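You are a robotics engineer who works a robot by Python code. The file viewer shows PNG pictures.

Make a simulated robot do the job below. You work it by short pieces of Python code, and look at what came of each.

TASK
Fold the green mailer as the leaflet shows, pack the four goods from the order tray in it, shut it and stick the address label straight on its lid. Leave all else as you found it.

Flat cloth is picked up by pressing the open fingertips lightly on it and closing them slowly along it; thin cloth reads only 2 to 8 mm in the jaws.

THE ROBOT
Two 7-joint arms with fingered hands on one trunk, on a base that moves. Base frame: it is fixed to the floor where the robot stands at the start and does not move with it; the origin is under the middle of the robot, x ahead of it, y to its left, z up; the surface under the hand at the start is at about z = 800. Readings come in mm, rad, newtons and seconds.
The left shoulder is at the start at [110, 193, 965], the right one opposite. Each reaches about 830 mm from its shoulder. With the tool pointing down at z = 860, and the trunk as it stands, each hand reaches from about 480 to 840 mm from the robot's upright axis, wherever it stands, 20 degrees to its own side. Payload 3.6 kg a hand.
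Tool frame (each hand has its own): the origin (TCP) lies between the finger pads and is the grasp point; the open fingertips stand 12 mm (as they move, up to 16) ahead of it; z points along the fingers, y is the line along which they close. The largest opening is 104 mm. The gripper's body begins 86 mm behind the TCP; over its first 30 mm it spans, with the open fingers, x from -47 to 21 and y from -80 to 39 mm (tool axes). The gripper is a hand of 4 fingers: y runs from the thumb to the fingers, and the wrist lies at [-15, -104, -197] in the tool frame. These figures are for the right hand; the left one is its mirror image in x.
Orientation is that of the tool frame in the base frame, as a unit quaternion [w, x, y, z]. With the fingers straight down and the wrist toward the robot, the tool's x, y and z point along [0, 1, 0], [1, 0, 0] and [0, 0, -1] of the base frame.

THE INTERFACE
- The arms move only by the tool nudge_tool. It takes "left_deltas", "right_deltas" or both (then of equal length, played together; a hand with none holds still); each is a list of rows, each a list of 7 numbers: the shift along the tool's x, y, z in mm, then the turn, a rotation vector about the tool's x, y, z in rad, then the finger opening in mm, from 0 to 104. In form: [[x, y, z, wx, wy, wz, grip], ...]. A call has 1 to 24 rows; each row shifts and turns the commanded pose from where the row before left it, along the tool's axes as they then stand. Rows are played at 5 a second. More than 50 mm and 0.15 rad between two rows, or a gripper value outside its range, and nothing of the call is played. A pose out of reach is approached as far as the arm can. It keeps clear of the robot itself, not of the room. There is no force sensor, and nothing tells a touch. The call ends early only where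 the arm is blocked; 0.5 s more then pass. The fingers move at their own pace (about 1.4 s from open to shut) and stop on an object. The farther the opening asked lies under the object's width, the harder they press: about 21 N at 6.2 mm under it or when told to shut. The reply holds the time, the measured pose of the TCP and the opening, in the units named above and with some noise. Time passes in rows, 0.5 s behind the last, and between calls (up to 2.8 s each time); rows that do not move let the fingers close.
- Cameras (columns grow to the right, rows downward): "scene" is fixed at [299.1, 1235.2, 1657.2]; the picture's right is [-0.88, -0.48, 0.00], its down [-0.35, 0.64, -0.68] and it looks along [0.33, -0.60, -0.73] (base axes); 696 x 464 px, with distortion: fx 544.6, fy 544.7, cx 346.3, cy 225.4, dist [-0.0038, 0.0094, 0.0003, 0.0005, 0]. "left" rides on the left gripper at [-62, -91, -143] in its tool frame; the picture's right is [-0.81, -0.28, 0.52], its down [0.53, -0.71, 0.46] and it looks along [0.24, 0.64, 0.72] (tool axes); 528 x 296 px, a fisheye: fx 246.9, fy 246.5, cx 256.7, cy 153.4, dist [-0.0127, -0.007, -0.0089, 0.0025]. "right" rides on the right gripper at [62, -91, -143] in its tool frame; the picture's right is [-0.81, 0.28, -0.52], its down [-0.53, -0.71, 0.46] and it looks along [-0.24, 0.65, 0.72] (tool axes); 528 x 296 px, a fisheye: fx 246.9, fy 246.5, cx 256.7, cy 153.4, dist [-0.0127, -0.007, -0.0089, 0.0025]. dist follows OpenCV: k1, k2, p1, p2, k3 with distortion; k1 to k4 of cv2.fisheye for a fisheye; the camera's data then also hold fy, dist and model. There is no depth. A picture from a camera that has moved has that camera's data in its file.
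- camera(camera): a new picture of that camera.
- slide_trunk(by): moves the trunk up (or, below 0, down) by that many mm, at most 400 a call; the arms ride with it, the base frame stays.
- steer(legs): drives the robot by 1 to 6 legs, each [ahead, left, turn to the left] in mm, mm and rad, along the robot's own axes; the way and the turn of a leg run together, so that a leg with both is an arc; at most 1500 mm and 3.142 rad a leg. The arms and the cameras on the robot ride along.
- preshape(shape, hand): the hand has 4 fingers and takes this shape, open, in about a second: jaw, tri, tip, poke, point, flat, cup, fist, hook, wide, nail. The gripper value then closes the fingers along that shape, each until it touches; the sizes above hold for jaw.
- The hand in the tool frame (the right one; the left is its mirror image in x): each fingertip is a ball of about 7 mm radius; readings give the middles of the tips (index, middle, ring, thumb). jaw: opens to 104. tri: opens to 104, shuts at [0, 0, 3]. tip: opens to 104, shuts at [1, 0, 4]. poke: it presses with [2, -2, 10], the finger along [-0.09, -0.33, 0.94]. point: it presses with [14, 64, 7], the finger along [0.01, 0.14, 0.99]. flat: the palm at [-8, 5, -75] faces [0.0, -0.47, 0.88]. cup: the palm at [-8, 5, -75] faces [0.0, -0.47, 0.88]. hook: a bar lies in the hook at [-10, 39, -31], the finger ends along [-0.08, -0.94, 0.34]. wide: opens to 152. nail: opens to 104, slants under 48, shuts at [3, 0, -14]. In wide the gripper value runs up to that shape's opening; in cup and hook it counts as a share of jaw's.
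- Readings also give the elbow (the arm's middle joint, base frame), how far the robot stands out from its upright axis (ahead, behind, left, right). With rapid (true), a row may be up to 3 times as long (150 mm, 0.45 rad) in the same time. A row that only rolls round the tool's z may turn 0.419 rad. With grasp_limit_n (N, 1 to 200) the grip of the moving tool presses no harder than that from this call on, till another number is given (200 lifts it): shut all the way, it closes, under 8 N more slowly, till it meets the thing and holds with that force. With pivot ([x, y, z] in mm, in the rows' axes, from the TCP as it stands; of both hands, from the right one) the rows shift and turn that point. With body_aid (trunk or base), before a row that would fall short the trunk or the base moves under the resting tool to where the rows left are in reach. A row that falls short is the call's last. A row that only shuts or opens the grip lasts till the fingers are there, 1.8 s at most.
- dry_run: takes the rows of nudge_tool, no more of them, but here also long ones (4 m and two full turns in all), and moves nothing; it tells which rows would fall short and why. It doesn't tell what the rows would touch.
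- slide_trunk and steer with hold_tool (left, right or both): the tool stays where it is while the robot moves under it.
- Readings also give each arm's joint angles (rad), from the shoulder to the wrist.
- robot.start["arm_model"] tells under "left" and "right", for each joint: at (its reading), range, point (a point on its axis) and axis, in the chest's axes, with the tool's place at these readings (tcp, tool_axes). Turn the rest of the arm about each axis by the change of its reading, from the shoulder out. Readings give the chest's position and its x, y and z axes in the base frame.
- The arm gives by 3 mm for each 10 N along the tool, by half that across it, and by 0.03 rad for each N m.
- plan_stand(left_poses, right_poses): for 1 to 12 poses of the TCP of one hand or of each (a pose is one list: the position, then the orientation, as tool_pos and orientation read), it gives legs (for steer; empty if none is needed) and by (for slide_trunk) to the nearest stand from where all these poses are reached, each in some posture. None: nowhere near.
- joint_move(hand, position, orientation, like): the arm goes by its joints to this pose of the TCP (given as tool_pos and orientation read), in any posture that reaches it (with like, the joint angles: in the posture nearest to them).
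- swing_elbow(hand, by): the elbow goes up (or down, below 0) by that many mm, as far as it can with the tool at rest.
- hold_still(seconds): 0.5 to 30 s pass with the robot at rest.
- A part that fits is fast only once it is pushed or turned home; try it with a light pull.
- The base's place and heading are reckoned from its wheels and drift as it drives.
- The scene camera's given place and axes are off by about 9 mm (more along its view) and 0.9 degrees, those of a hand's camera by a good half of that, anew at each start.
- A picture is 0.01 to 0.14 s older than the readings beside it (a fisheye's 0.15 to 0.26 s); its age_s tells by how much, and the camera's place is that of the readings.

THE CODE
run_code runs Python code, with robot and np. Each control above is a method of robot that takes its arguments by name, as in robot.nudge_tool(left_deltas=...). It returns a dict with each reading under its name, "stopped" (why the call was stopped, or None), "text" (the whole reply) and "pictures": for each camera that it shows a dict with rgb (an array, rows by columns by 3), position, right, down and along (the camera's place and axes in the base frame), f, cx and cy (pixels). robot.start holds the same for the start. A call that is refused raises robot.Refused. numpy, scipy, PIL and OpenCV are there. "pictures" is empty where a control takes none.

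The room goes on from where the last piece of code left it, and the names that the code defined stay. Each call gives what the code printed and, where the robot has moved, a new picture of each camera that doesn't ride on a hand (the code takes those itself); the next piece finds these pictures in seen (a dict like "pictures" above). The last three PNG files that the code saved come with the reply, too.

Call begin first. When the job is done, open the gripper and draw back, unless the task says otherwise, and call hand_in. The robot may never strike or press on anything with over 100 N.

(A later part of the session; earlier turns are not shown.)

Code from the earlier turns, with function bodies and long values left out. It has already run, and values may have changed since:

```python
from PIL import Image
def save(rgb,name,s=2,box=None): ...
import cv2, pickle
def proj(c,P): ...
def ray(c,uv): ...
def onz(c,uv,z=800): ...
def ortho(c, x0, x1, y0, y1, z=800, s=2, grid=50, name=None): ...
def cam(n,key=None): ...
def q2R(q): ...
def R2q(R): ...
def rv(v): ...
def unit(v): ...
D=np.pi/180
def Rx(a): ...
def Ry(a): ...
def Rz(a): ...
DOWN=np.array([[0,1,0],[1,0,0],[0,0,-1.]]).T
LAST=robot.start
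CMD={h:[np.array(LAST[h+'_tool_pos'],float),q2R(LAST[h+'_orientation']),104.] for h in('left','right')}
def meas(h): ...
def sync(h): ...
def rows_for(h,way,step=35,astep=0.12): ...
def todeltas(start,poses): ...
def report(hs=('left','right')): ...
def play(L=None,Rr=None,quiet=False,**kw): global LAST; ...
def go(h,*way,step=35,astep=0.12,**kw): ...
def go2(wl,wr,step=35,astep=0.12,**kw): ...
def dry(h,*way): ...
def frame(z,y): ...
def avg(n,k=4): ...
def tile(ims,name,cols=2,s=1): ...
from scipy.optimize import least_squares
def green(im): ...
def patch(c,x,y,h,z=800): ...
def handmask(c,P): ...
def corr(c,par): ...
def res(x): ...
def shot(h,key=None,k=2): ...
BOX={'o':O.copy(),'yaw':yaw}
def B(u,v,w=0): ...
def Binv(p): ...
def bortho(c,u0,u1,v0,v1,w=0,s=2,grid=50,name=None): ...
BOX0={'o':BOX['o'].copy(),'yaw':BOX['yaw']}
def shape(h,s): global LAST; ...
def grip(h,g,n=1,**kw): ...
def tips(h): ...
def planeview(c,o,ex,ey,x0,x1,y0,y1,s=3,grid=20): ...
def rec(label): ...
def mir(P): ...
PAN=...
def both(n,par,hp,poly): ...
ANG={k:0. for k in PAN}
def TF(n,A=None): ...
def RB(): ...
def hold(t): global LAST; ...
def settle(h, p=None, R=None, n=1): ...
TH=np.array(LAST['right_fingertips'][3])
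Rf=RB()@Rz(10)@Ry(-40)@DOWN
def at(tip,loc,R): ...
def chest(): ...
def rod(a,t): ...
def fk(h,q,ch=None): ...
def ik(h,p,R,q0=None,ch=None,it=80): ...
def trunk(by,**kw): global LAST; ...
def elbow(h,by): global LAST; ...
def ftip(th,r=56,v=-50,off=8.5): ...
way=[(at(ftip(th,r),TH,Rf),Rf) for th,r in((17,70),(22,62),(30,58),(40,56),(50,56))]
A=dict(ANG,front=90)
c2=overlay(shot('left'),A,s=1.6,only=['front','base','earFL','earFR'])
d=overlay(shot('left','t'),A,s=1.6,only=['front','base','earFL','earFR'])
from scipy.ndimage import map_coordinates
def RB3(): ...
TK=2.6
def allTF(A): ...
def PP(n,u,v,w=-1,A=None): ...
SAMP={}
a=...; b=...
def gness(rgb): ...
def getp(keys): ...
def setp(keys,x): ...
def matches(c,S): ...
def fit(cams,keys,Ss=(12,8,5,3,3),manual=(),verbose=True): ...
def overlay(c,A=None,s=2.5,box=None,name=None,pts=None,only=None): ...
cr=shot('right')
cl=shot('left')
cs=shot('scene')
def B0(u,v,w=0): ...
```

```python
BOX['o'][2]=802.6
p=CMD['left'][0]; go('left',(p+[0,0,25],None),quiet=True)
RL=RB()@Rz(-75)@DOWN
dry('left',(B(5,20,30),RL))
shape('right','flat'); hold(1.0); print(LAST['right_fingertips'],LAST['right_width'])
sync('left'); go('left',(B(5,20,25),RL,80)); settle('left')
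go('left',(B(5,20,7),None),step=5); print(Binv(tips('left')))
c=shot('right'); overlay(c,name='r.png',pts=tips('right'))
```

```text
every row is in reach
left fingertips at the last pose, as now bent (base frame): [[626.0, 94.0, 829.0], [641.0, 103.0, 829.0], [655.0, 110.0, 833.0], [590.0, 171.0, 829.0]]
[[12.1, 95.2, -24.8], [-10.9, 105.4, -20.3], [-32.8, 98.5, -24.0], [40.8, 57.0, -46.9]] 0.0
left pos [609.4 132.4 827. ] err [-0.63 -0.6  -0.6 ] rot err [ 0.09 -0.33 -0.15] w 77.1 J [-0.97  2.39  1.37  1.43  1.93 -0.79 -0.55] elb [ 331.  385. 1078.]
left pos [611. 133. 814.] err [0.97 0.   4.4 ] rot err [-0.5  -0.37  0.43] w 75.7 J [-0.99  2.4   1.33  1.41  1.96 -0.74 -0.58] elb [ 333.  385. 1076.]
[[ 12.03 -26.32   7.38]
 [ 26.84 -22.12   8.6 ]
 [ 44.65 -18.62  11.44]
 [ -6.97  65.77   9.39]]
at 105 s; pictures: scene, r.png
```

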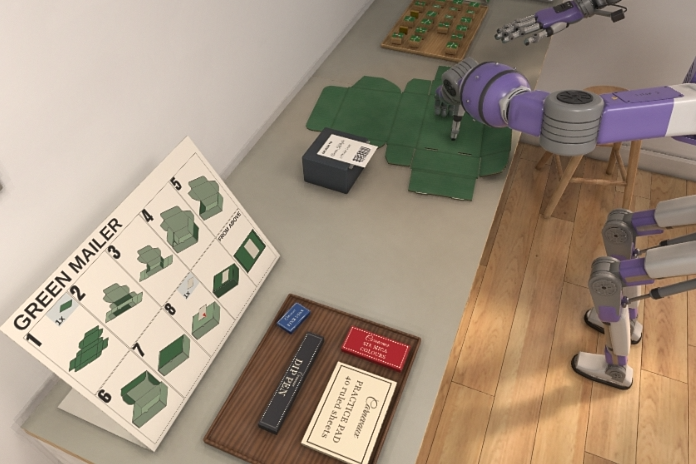

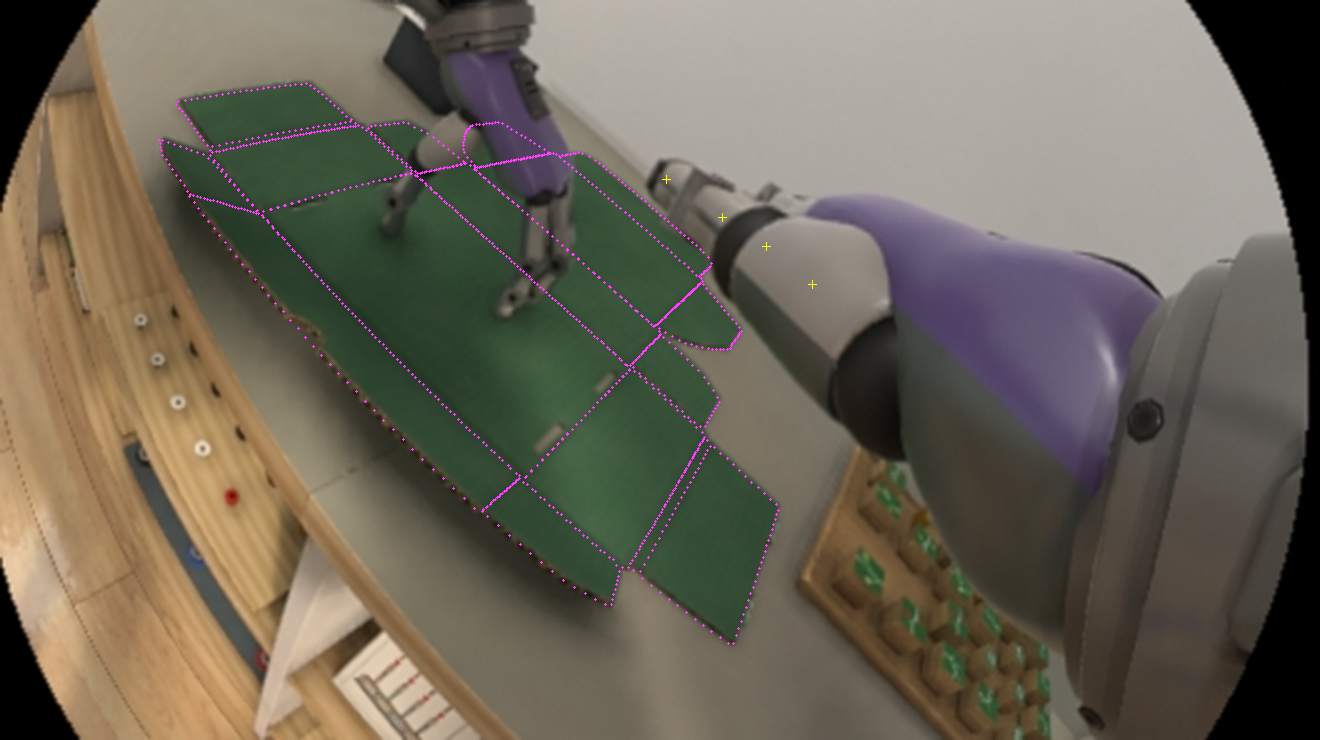

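```python
FT=np.array([-11,105,-20.])
Rf=RB()@Ry(-12)@DOWN
def fway(ths,v=10,r=52): return [(at(ftip(th,r,v,9.5),FT,Rf),Rf) for th in ths]
dry('right',(at(B(-175,10,60),FT,Rf),Rf),(at(B(-165,10,14),FT,Rf),Rf),*fway([30,90,130]))
go('right',(at(B(-175,10,60),FT,Rf),Rf),(at(B(-165,10,14),FT,Rf),Rf),quiet=True); settle('right')
go('right',*fway([28,36,45,55,65,75,85,95]),step=10)
ANG['front']=92
def look(keys,hs=('right','left','scene'),name='r.png',fitit=True,sbox=(280,30,560,190),**kw):
    global C
    C={h:shot(h) for h in hs}
    if fitit: fit(list(C.values()),keys,**kw)
    show(name,sbox)
def show(name='r.png',sbox=(280,30,560,190),**kw):
    tile([overlay(c,s=3 if h=='scene' else 1.6,box=sbox if h=='scene' else None,**kw) for h,c in C.items()],name,2)
look(['x','y','yaw','front','tx','ty'],name='l.png')
print(Binv(tips('left')),Binv(tips('right')))
go('right',*fway([85,70,55,40]),step=10)
BOX['tilt'][:]=0; ANG['front']=60
look(['x','y','yaw','front'])
```

```text
right hand would fall short: row 1 (row 1: joint 4 at its end (1 is at the shoulder); short by 148.0 mm and 0.192 rad; another posture of the arm reaches the last pose; with body_aid the robot looks for a place from which the rows are in reach)
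right fingertips at the last pose, as now bent (base frame): [[543.0, 131.0, 848.0], [560.0, 111.0, 845.0], [557.0, 88.0, 848.0], [495.0, 148.0, 862.0]]
right pos [425.5  86.9 808.5] err [-4.49 -1.5  -4.34] rot err [0.11 0.24 0.01] w 0.0 J [ 1.83  0.24 -1.68  2.2   0.36 -1.71  1.64] elb [ 377. -242.  979.]
{'x': 619.1, 'y': 112.4, 'yaw': 14.9, 'front': 74.2, 'tx': 0.6, 'ty': 0.3} med 0.43 inl 358 {'base': 16, 'front': 60, 'lid': 8, 'tuck': 82, 'earFL': 38, 'earBL': 25, 'dustL': 27, 'sideL': 15, 'spineL': 3, 'innerL': 58, 'earFR': 5, 'earBR': 23, 'sideR': 5, 'spineR': 2, 'innerR': 60, 'back': 1, 'dustR': 33}
[[  3.94 -20.93   7.59]
 [ 22.53 -19.67   7.86]
 [ 37.13 -16.23  11.21]
 [ -9.22  67.74   8.39]] [[-105.38   36.12   49.68]
 [ -96.65   13.14   42.2 ]
 [-102.54   -8.81   49.44]
 [-146.93   65.3    63.58]]
right pos [397.6  75.6 783. ] err [-1.91 -1.25 -3.35] rot err [ 0.38 -0.15  0.28] w 0.0 J [ 1.78  0.26 -1.77  2.27  0.25 -1.75  1.7 ] elb [ 370. -242.  958.]
{'x': 620.5, 'y': 111.6, 'yaw': 15.2, 'front': 46.1} med 0.71 inl 274 {'base': 2, 'front': 48, 'lid': 8, 'tuck': 85, 'earFL': 34, 'dustL': 17, 'dustR': 35, 'sideL': 13, 'spineL': 3, 'innerL': 47, 'earFR': 6, 'earBR': 23, 'sideR': 6, 'spineR': 3, 'innerR': 61, 'back': 1, 'earBL': 19}
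at 112 s; pictures: scene, l.png, r.png
```

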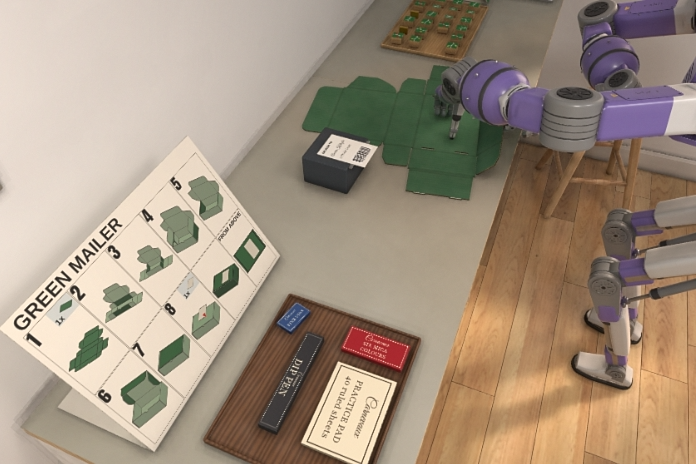

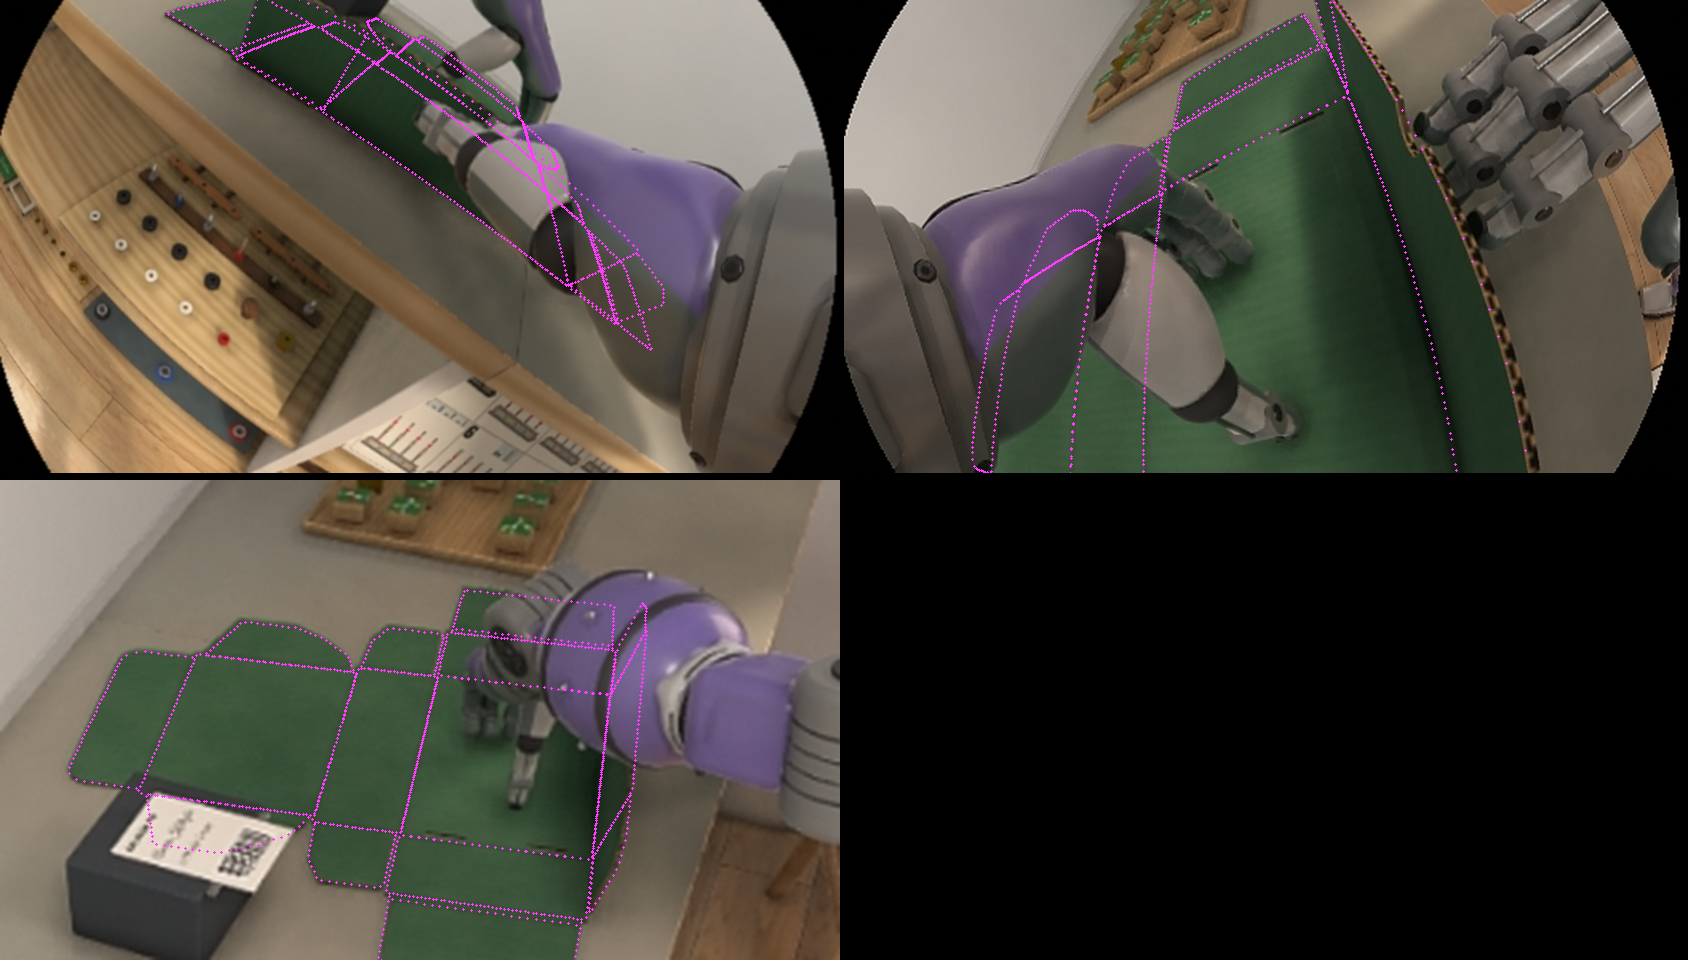

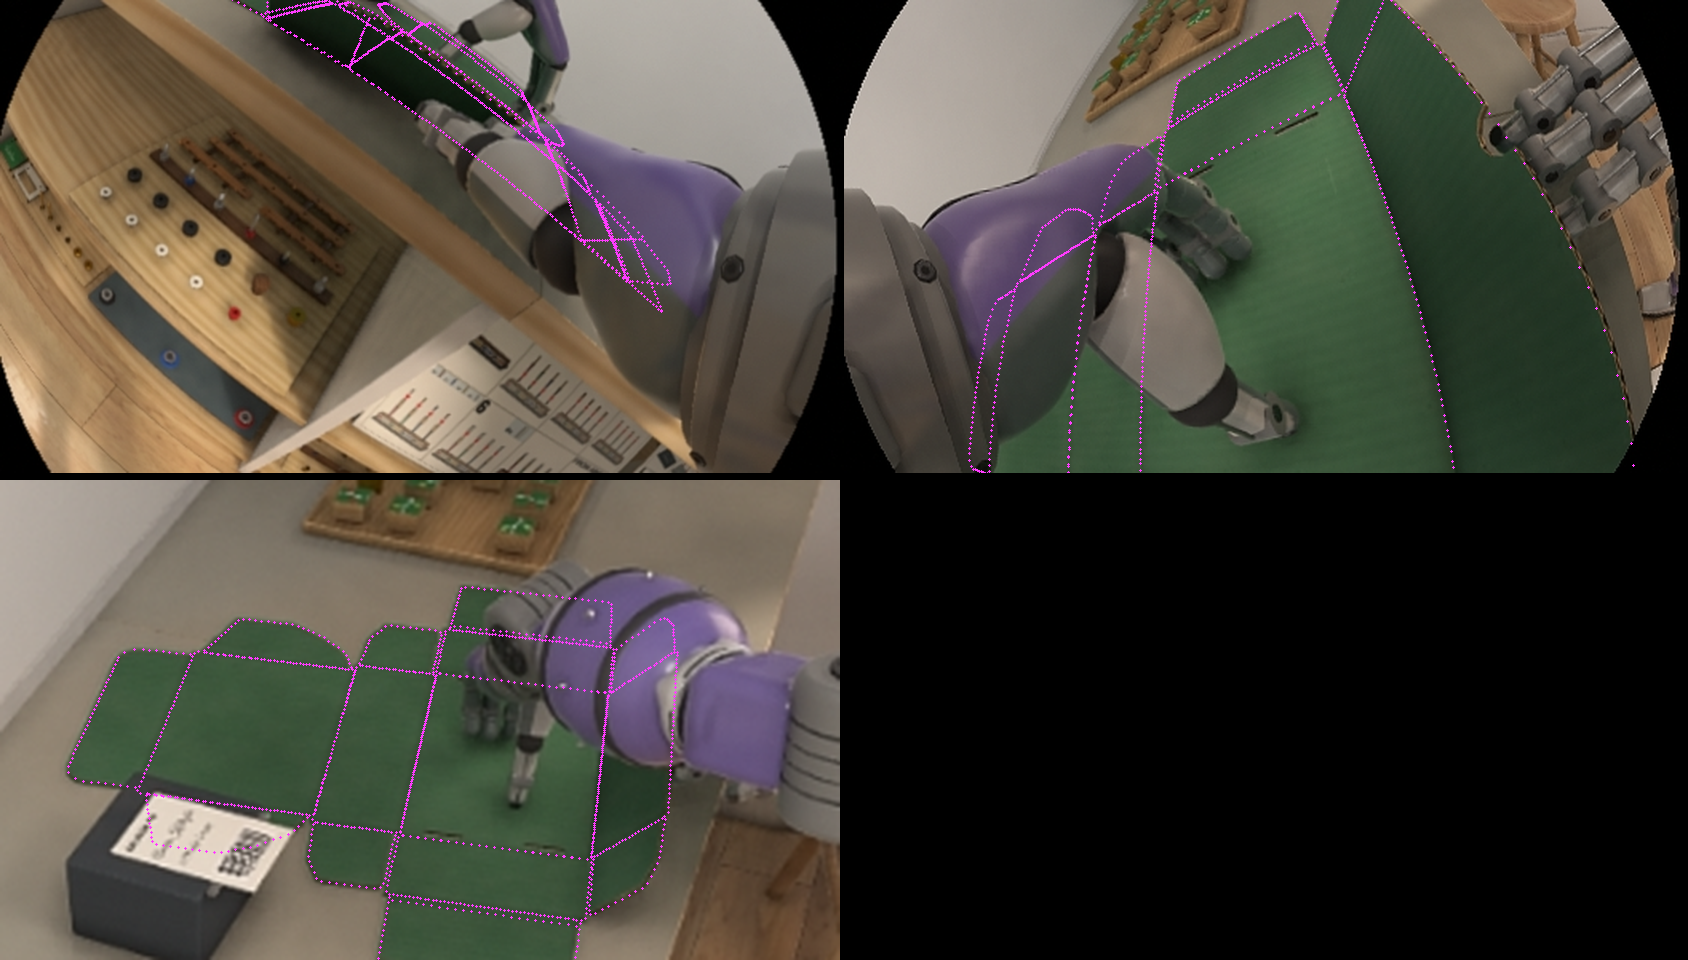

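```python
def chk(h,*way,step=35,astep=0.12):
    ps=rows_for(h,way,step,astep); q=np.array(LAST[h+'_joint angles']); worst=(0,0)
    for i,(p,R,g) in enumerate(ps):
        q,e,a,pts=ik(h,p,R,q)
        if e>2 or a>1: print('chk',h,'row',i,'of',len(ps),'short',round(e,1),round(a,1),q); return False
    print('chk',h,'ok',q,'elbow',pts[3].round()); return True
go('left',(CMD['left'][0]-[0,0,2],None)); print(Binv(tips('left')))
Rf=RB()@Ry(-12)@DOWN
go('right',*fway([35],v=25,r=60),quiet=True); settle('right')
go('right',*fway([50,60,70,80,90,100,110],v=25,r=62),step=10)
ANG['front']=100
look(['x','y','yaw','front'],name='l.png')
print(Binv(tips('left')),Binv(tips('right')))
```

```text
left pos [611.7 131.9 814.3] err [ 1.67 -1.1   6.7 ] rot err [-0.05 -0.25  0.57] w 75.5 J [-0.95  2.41  1.28  1.41  1.99 -0.73 -0.58] elb [ 335.  379. 1081.]
[[  2.78 -24.82   8.22]
 [ 18.78 -18.8    8.37]
 [ 34.96 -17.07  11.43]
 [-12.17  65.73   8.38]]
right pos [453.5 103.3 821.4] err [-0.02 -0.14 -0.32] rot err [-0.55  0.62  0.09] w 0.0 J [ 1.86  0.21 -1.62  2.09  0.42 -1.64  1.56] elb [ 380. -230.  988.]
{'x': 622.1, 'y': 114.6, 'yaw': 14.7, 'front': 107.0} med 0.72 inl 371 {'base': 69, 'front': 76, 'lid': 8, 'tuck': 79, 'earFL': 36, 'earFR': 30, 'earBL': 26, 'dustL': 31, 'sideL': 23, 'sideR': 23, 'spineL': 3, 'innerL': 78, 'earBR': 23, 'spineR': 3, 'innerR': 56, 'back': 1, 'dustR': 33}
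[[  0.39 -27.15   8.12]
 [ 16.36 -21.06   8.29]
 [ 32.53 -19.25  11.35]
 [-15.02  63.32   8.46]] [[ -77.52   45.19   61.63]
 [ -67.53   22.46   55.35]
 [ -73.63    0.33   61.78]
 [-119.62   73.52   75.66]]
at 118 s; pictures: scene, l.png
```

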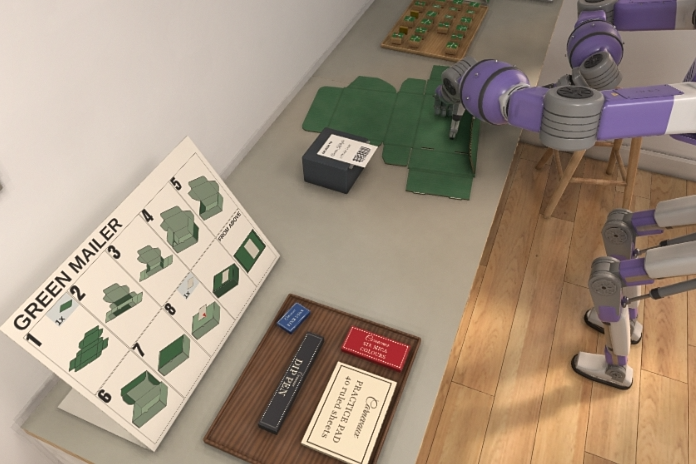

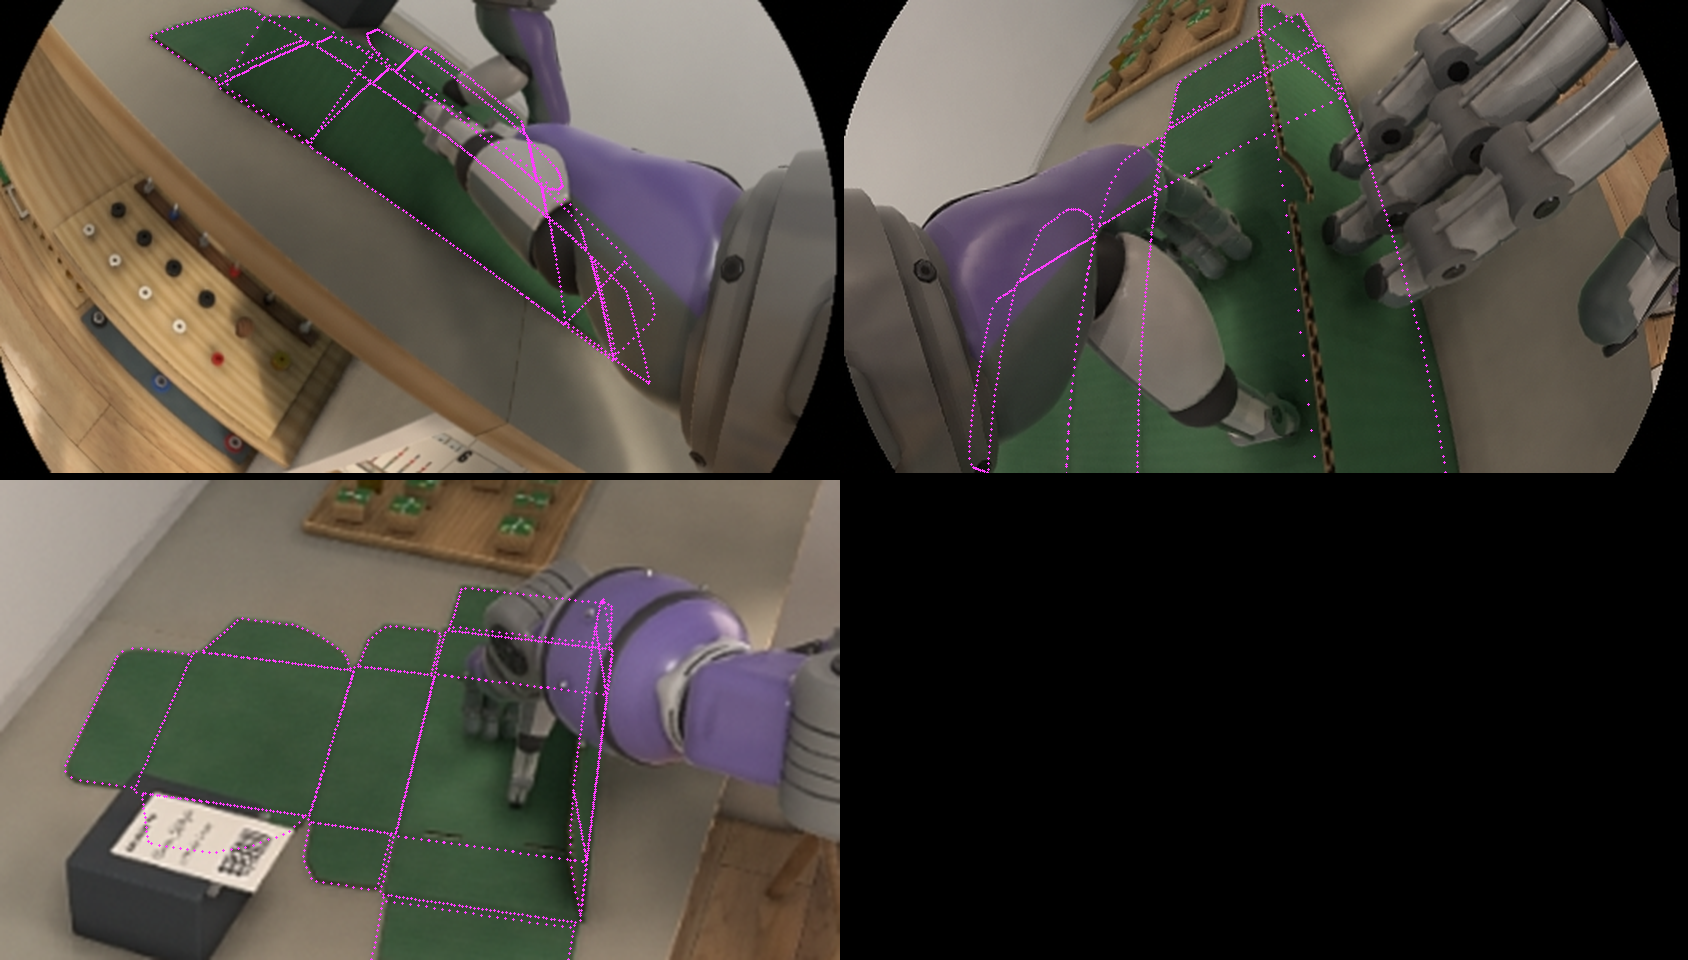

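```python
go('right',*fway([116,121],v=25,r=62),step=6)
ANG['front']=118
look(['x','y','yaw','front'],name='l.png')
go('right',*fway([110,95,80,65],v=25,r=62),step=10)
ANG['front']=90
look(['x','y','yaw','front'])
hold(5); look(['x','y','yaw','front'])
```

```text
right pos [466.1 112.  820. ] err [-0.17  2.01  1.76] rot err [-0.29  0.   -0.06] w 0.0 J [ 1.86  0.2  -1.62  2.03  0.41 -1.6   1.54] elb [ 384. -223.  992.]
{'x': 621.3, 'y': 112.1, 'yaw': 14.8, 'front': 120.9} med 0.72 inl 413 {'base': 67, 'front': 77, 'lid': 7, 'tuck': 74, 'earFL': 28, 'earFR': 33, 'earBL': 29, 'dustL': 32, 'sideL': 23, 'sideR': 23, 'spineL': 3, 'innerL': 83, 'earBR': 23, 'spineR': 4, 'innerR': 56, 'dustR': 33}
right pos [409.5  93.6 819.1] err [0.69 1.18 6.72] rot err [ 0.33 -1.81  0.23] w 95.7 J [ 1.82  0.21 -1.68  2.24  0.32 -1.77  1.64] elb [ 377. -230.  976.]
{'x': 622.5, 'y': 114.0, 'yaw': 14.6, 'front': 139.2} med 0.58 inl 371 {'base': 28, 'front': 28, 'lid': 7, 'tuck': 83, 'earFL': 9, 'earBL': 27, 'dustL': 28, 'sideL': 17, 'spineL': 3, 'innerL': 83, 'earFR': 6, 'earBR': 21, 'sideR': 5, 'spineR': 3, 'innerR': 62, 'back': 1, 'dustR': 32}
{'x': 622.2, 'y': 113.6, 'yaw': 14.6, 'front': 139.3} med 0.59 inl 371 {'base': 27, 'front': 27, 'lid': 9, 'tuck': 84, 'earFL': 10, 'earBL': 27, 'dustL': 28, 'sideL': 16, 'spineL': 3, 'innerL': 83, 'earFR': 6, 'earBR': 24, 'sideR': 4, 'spineR': 4, 'innerR': 62, 'dustR': 32}
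at 126 s; pictures: scene, l.png, r.png
```

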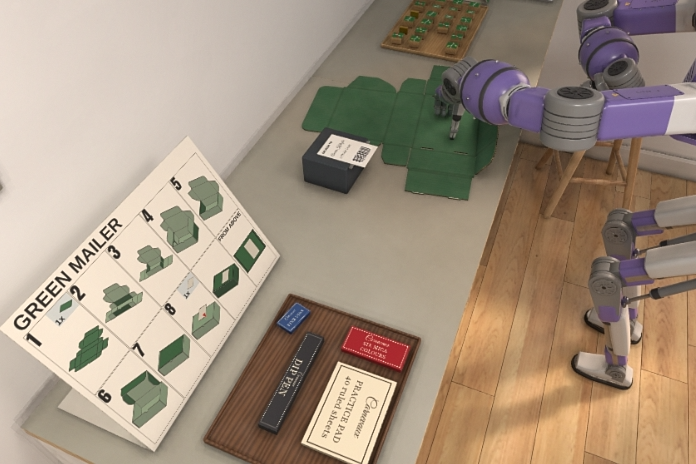

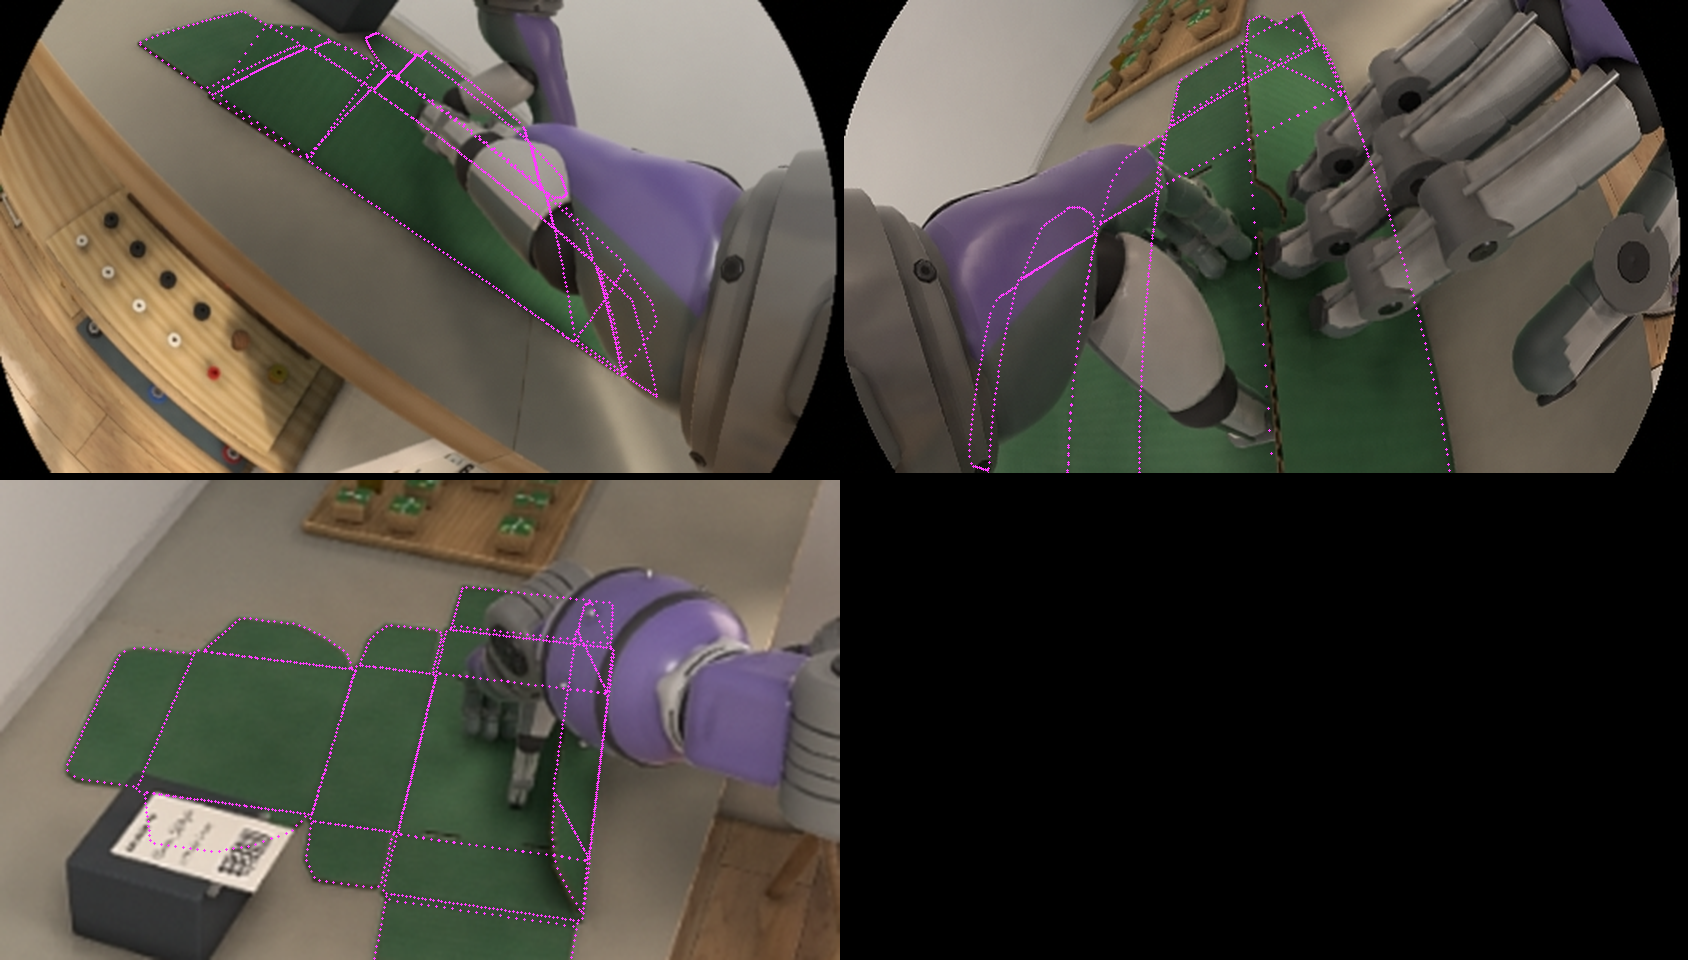

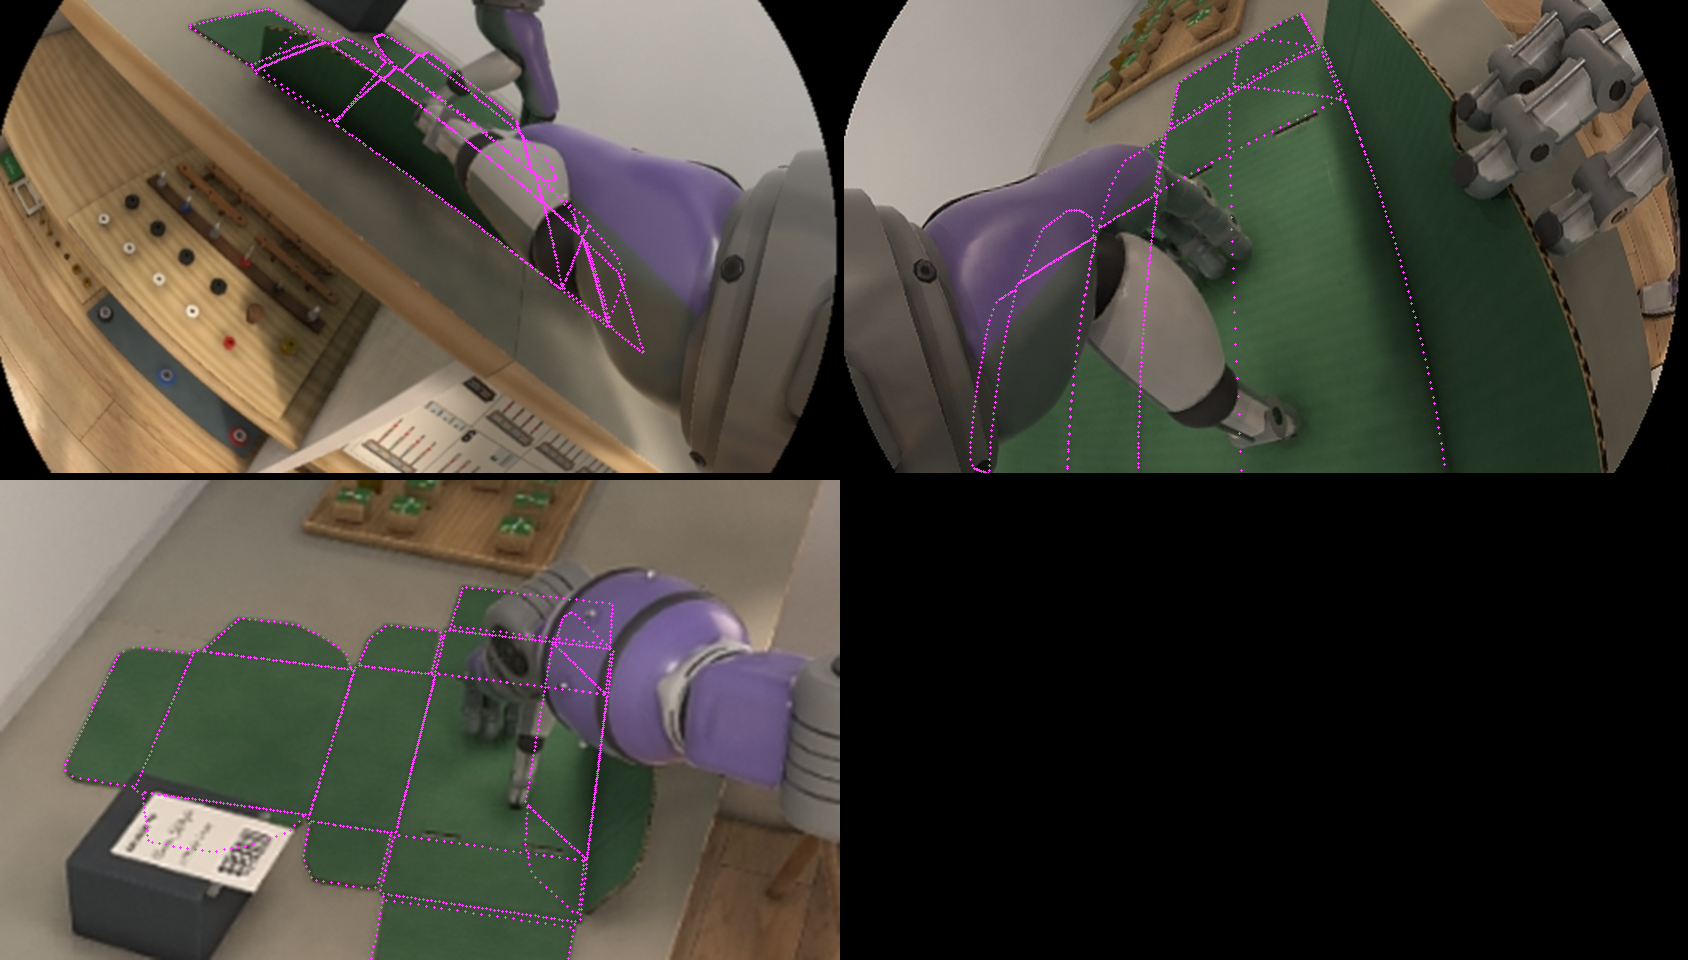

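```python
ANG['front']=60
fit(list(C.values()),['x','y','yaw','front'],Ss=(6,4,3,3))
print(Binv(tips('right')),LAST['right_fingertips'],PP('front',-149.5,25),Binv(PP('front',-149.5,25)))
report()
tile([overlay(C['left'],s=4,box=(350,0,528,200),only=[]),overlay(C['right'],s=4,box=(170,0,370,200),only=[])],'r.png',2)
```

```text
{'x': 622.1, 'y': 113.2, 'yaw': 14.5, 'front': 56.2} med 0.65 inl 351 {'base': 8, 'front': 58, 'lid': 7, 'tuck': 84, 'earFL': 33, 'earBL': 34, 'dustL': 28, 'sideL': 16, 'spineL': 3, 'innerL': 84, 'earFR': 6, 'earBR': 23, 'sideR': 5, 'spineR': 3, 'innerR': 61, 'dustR': 32}
[[-126.36   47.85   56.17]
 [-111.42   24.57   61.52]
 [-120.81    2.98   61.38]
 [-167.89   75.77   73.57]] [[12.2, 92.8, -20.3], [-11.4, 108.1, -22.0], [-32.8, 98.5, -24.0], [40.8, 57.0, -46.9]] [502.18 108.03 861.81] [-117.38   25.     59.21]
left pos [611.2 132.2 814.1] err [ 1.17 -0.8   6.5 ] rot err [-0.02 -0.36  0.57] w 76.5 J [-0.95  2.41  1.28  1.41  1.99 -0.73 -0.58] elb [ 337.  378. 1082.]
right pos [408.7  92.9 817.6] err [-0.11  0.48  5.22] rot err [ 0.02 -1.44  0.37] w 95.7 J [ 1.82  0.21 -1.68  2.24  0.33 -1.77  1.64] elb [ 377. -230.  976.]
at 126 s; pictures: r.png
```

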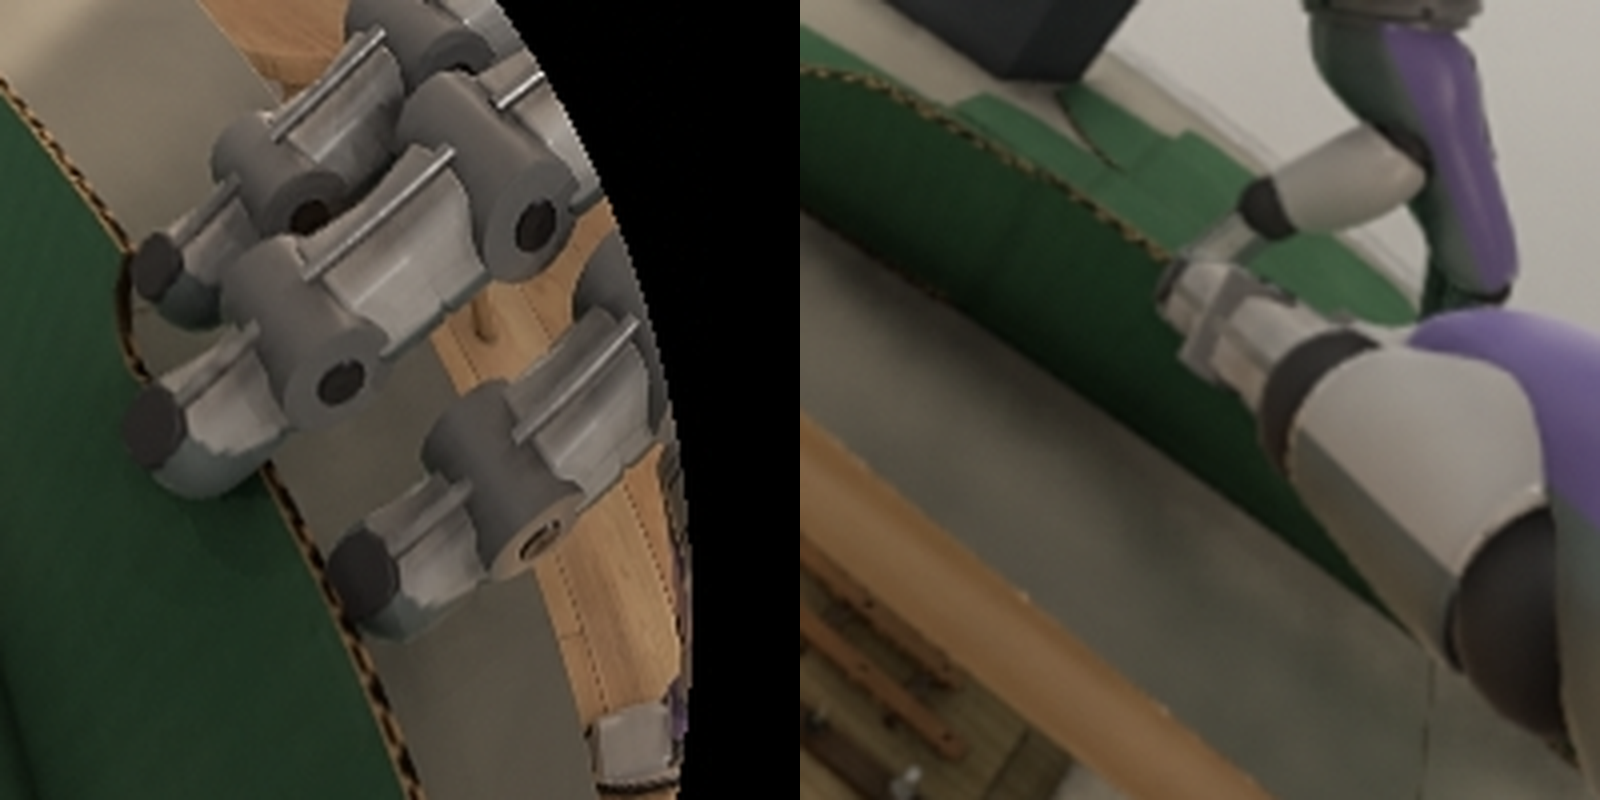

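```python
go('right',(CMD['right'][0]+[0,0,30],None),step=6)
def scan(cams,key,vals,S=4):
    best=[]
    for a in vals:
        ANG[key]=a; n=0; 
        for c in cams:
            T=allTF(ANG)
            for nm,pl,uv,nn in matches(c,S):
                r=((proj(c,pl@T[nm][0].T+T[nm][1])-uv)*nn).sum(1); n+=np.exp(-(r/2)**2).sum()
        best.append(n)
    ANG[key]=float(vals[int(np.argmax(best))]); print('scan',key,ANG[key],np.round(best)); 
look([],fitit=False); scan(list(C.values()),'front',np.arange(50,110,4)); fit(list(C.values()),['x','y','yaw','front'],Ss=(4,3,3)); show()
```

```text
right pos [409.7  92.7 843. ] err [0.89 0.28 0.62] rot err [-0.12  0.43  0.13] w 0.0 J [ 1.87  0.2  -1.59  2.26  0.44 -1.8   1.62] elb [ 382. -222.  988.]
scan front 54.0 [416. 423. 412. 409. 410. 415. 416. 416. 413. 409. 408. 412. 418. 415. 414.]
{'x': 621.8, 'y': 113.1, 'yaw': 14.7, 'front': 53.2} med 0.62 inl 376 {'base': 20, 'front': 51, 'back': 1, 'lid': 7, 'tuck': 71, 'earFL': 34, 'earFR': 16, 'earBL': 34, 'dustL': 31, 'sideL': 16, 'sideR': 16, 'spineL': 5, 'innerL': 88, 'earBR': 22, 'spineR': 3, 'innerR': 61, 'dustR': 33}
at 127 s; pictures: scene, r.png
```

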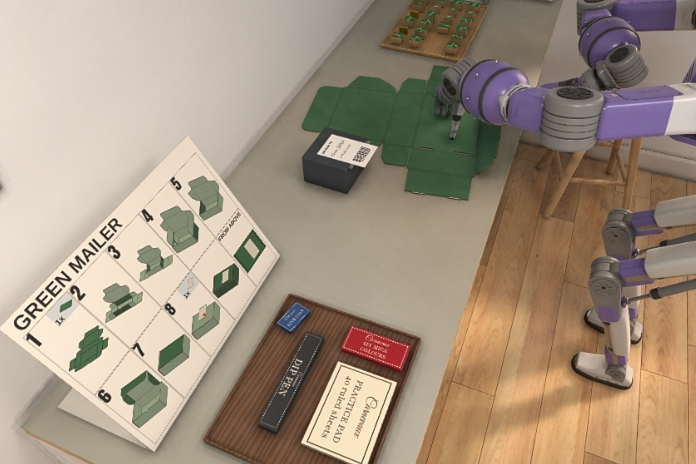

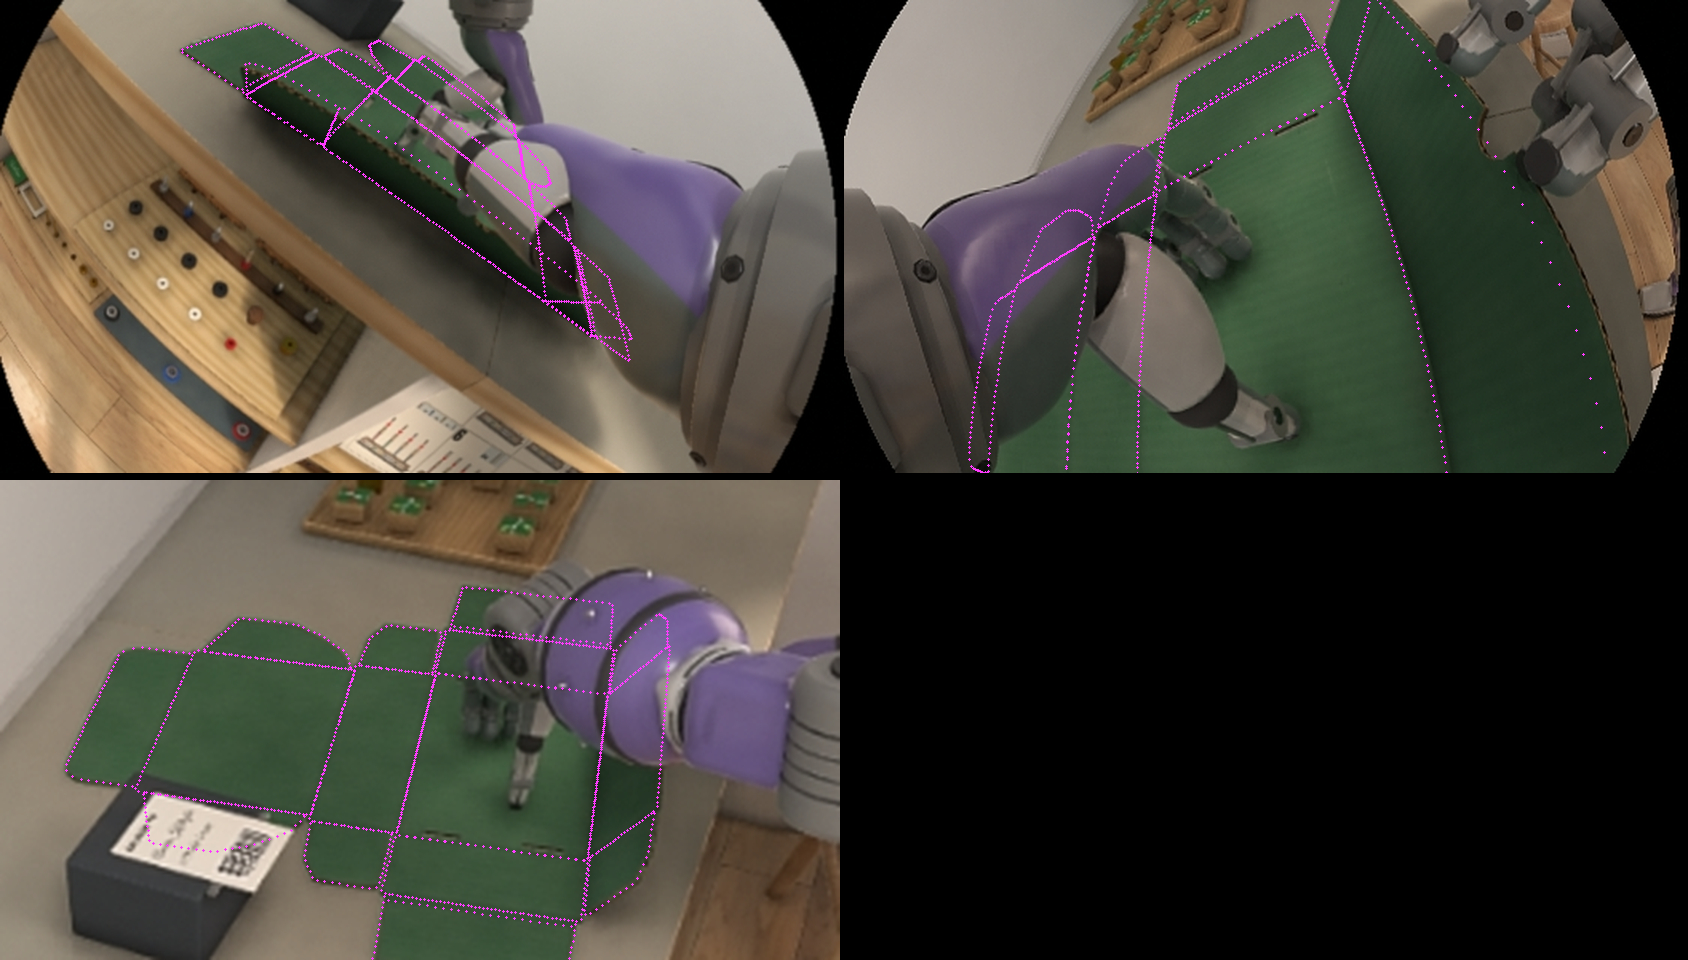

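```python
ANG['front']=46; fit([C['left'],C['scene']],['x','y','yaw','front'],Ss=(4,3,3))
Rf=RB()@Ry(-12)@DOWN
go('right',(at(B(-150,25,85),FT,Rf),Rf),(at(B(-150,25,35),FT,Rf),Rf),quiet=True); settle('right')
go('right',*fway([40,50,60,70,80,90,100,110,120,125],v=25,r=50),step=10)
ANG['front']=122
look(['x','y','yaw','front'],name='l.png',Ss=(6,4,3))
hold(8)
p=Binv(tips('right')[1]); print(p)
go('right',(at(B(-80,25,50),FT,Rf),Rf),(at(B(-110,25,45),FT,Rf),Rf),(at(B(-160,25,35),FT,Rf),Rf),step=10)
look([],fitit=False); show(only=[])
```

```text
{'x': 620.2, 'y': 114.7, 'yaw': 14.9, 'front': 45.3} med 0.49 inl 215 {'front': 39, 'earFR': 6, 'earBR': 22, 'sideR': 5, 'spineR': 3, 'innerR': 62, 'lid': 5, 'tuck': 49, 'earFL': 20, 'earBL': 19, 'dustL': 4, 'dustR': 33, 'sideL': 2, 'spineL': 2, 'innerL': 42}
right pos [461.1 108.2 805.5] err [-0.44 -1.44 -1.11] rot err [ 0.02 -0.2  -0.05] w 0.0 J [ 1.86  0.2  -1.66  2.05  0.38 -1.59  1.59] elb [ 382. -225.  985.]
{'x': 621.0, 'y': 115.5, 'yaw': 14.4, 'front': 121.1} med 0.52 inl 428 {'base': 71, 'front': 80, 'lid': 8, 'tuck': 81, 'earFL': 24, 'earFR': 27, 'dustL': 24, 'sideL': 24, 'sideR': 17, 'spineL': 3, 'innerL': 68, 'earBR': 22, 'spineR': 3, 'innerR': 57, 'earBL': 19, 'dustR': 32}
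[-56.28  22.83  43.87]
right pos [362.6  83.8 797.6] err [ 0.84 -1.43  1.39] rot err [-0.04  0.13  0.03] w 0.0 J [ 1.77  0.17 -1.77  2.33  0.28 -1.88  1.74] elb [ 370. -217.  957.]
at 144 s; pictures: scene, l.png, r.png
```

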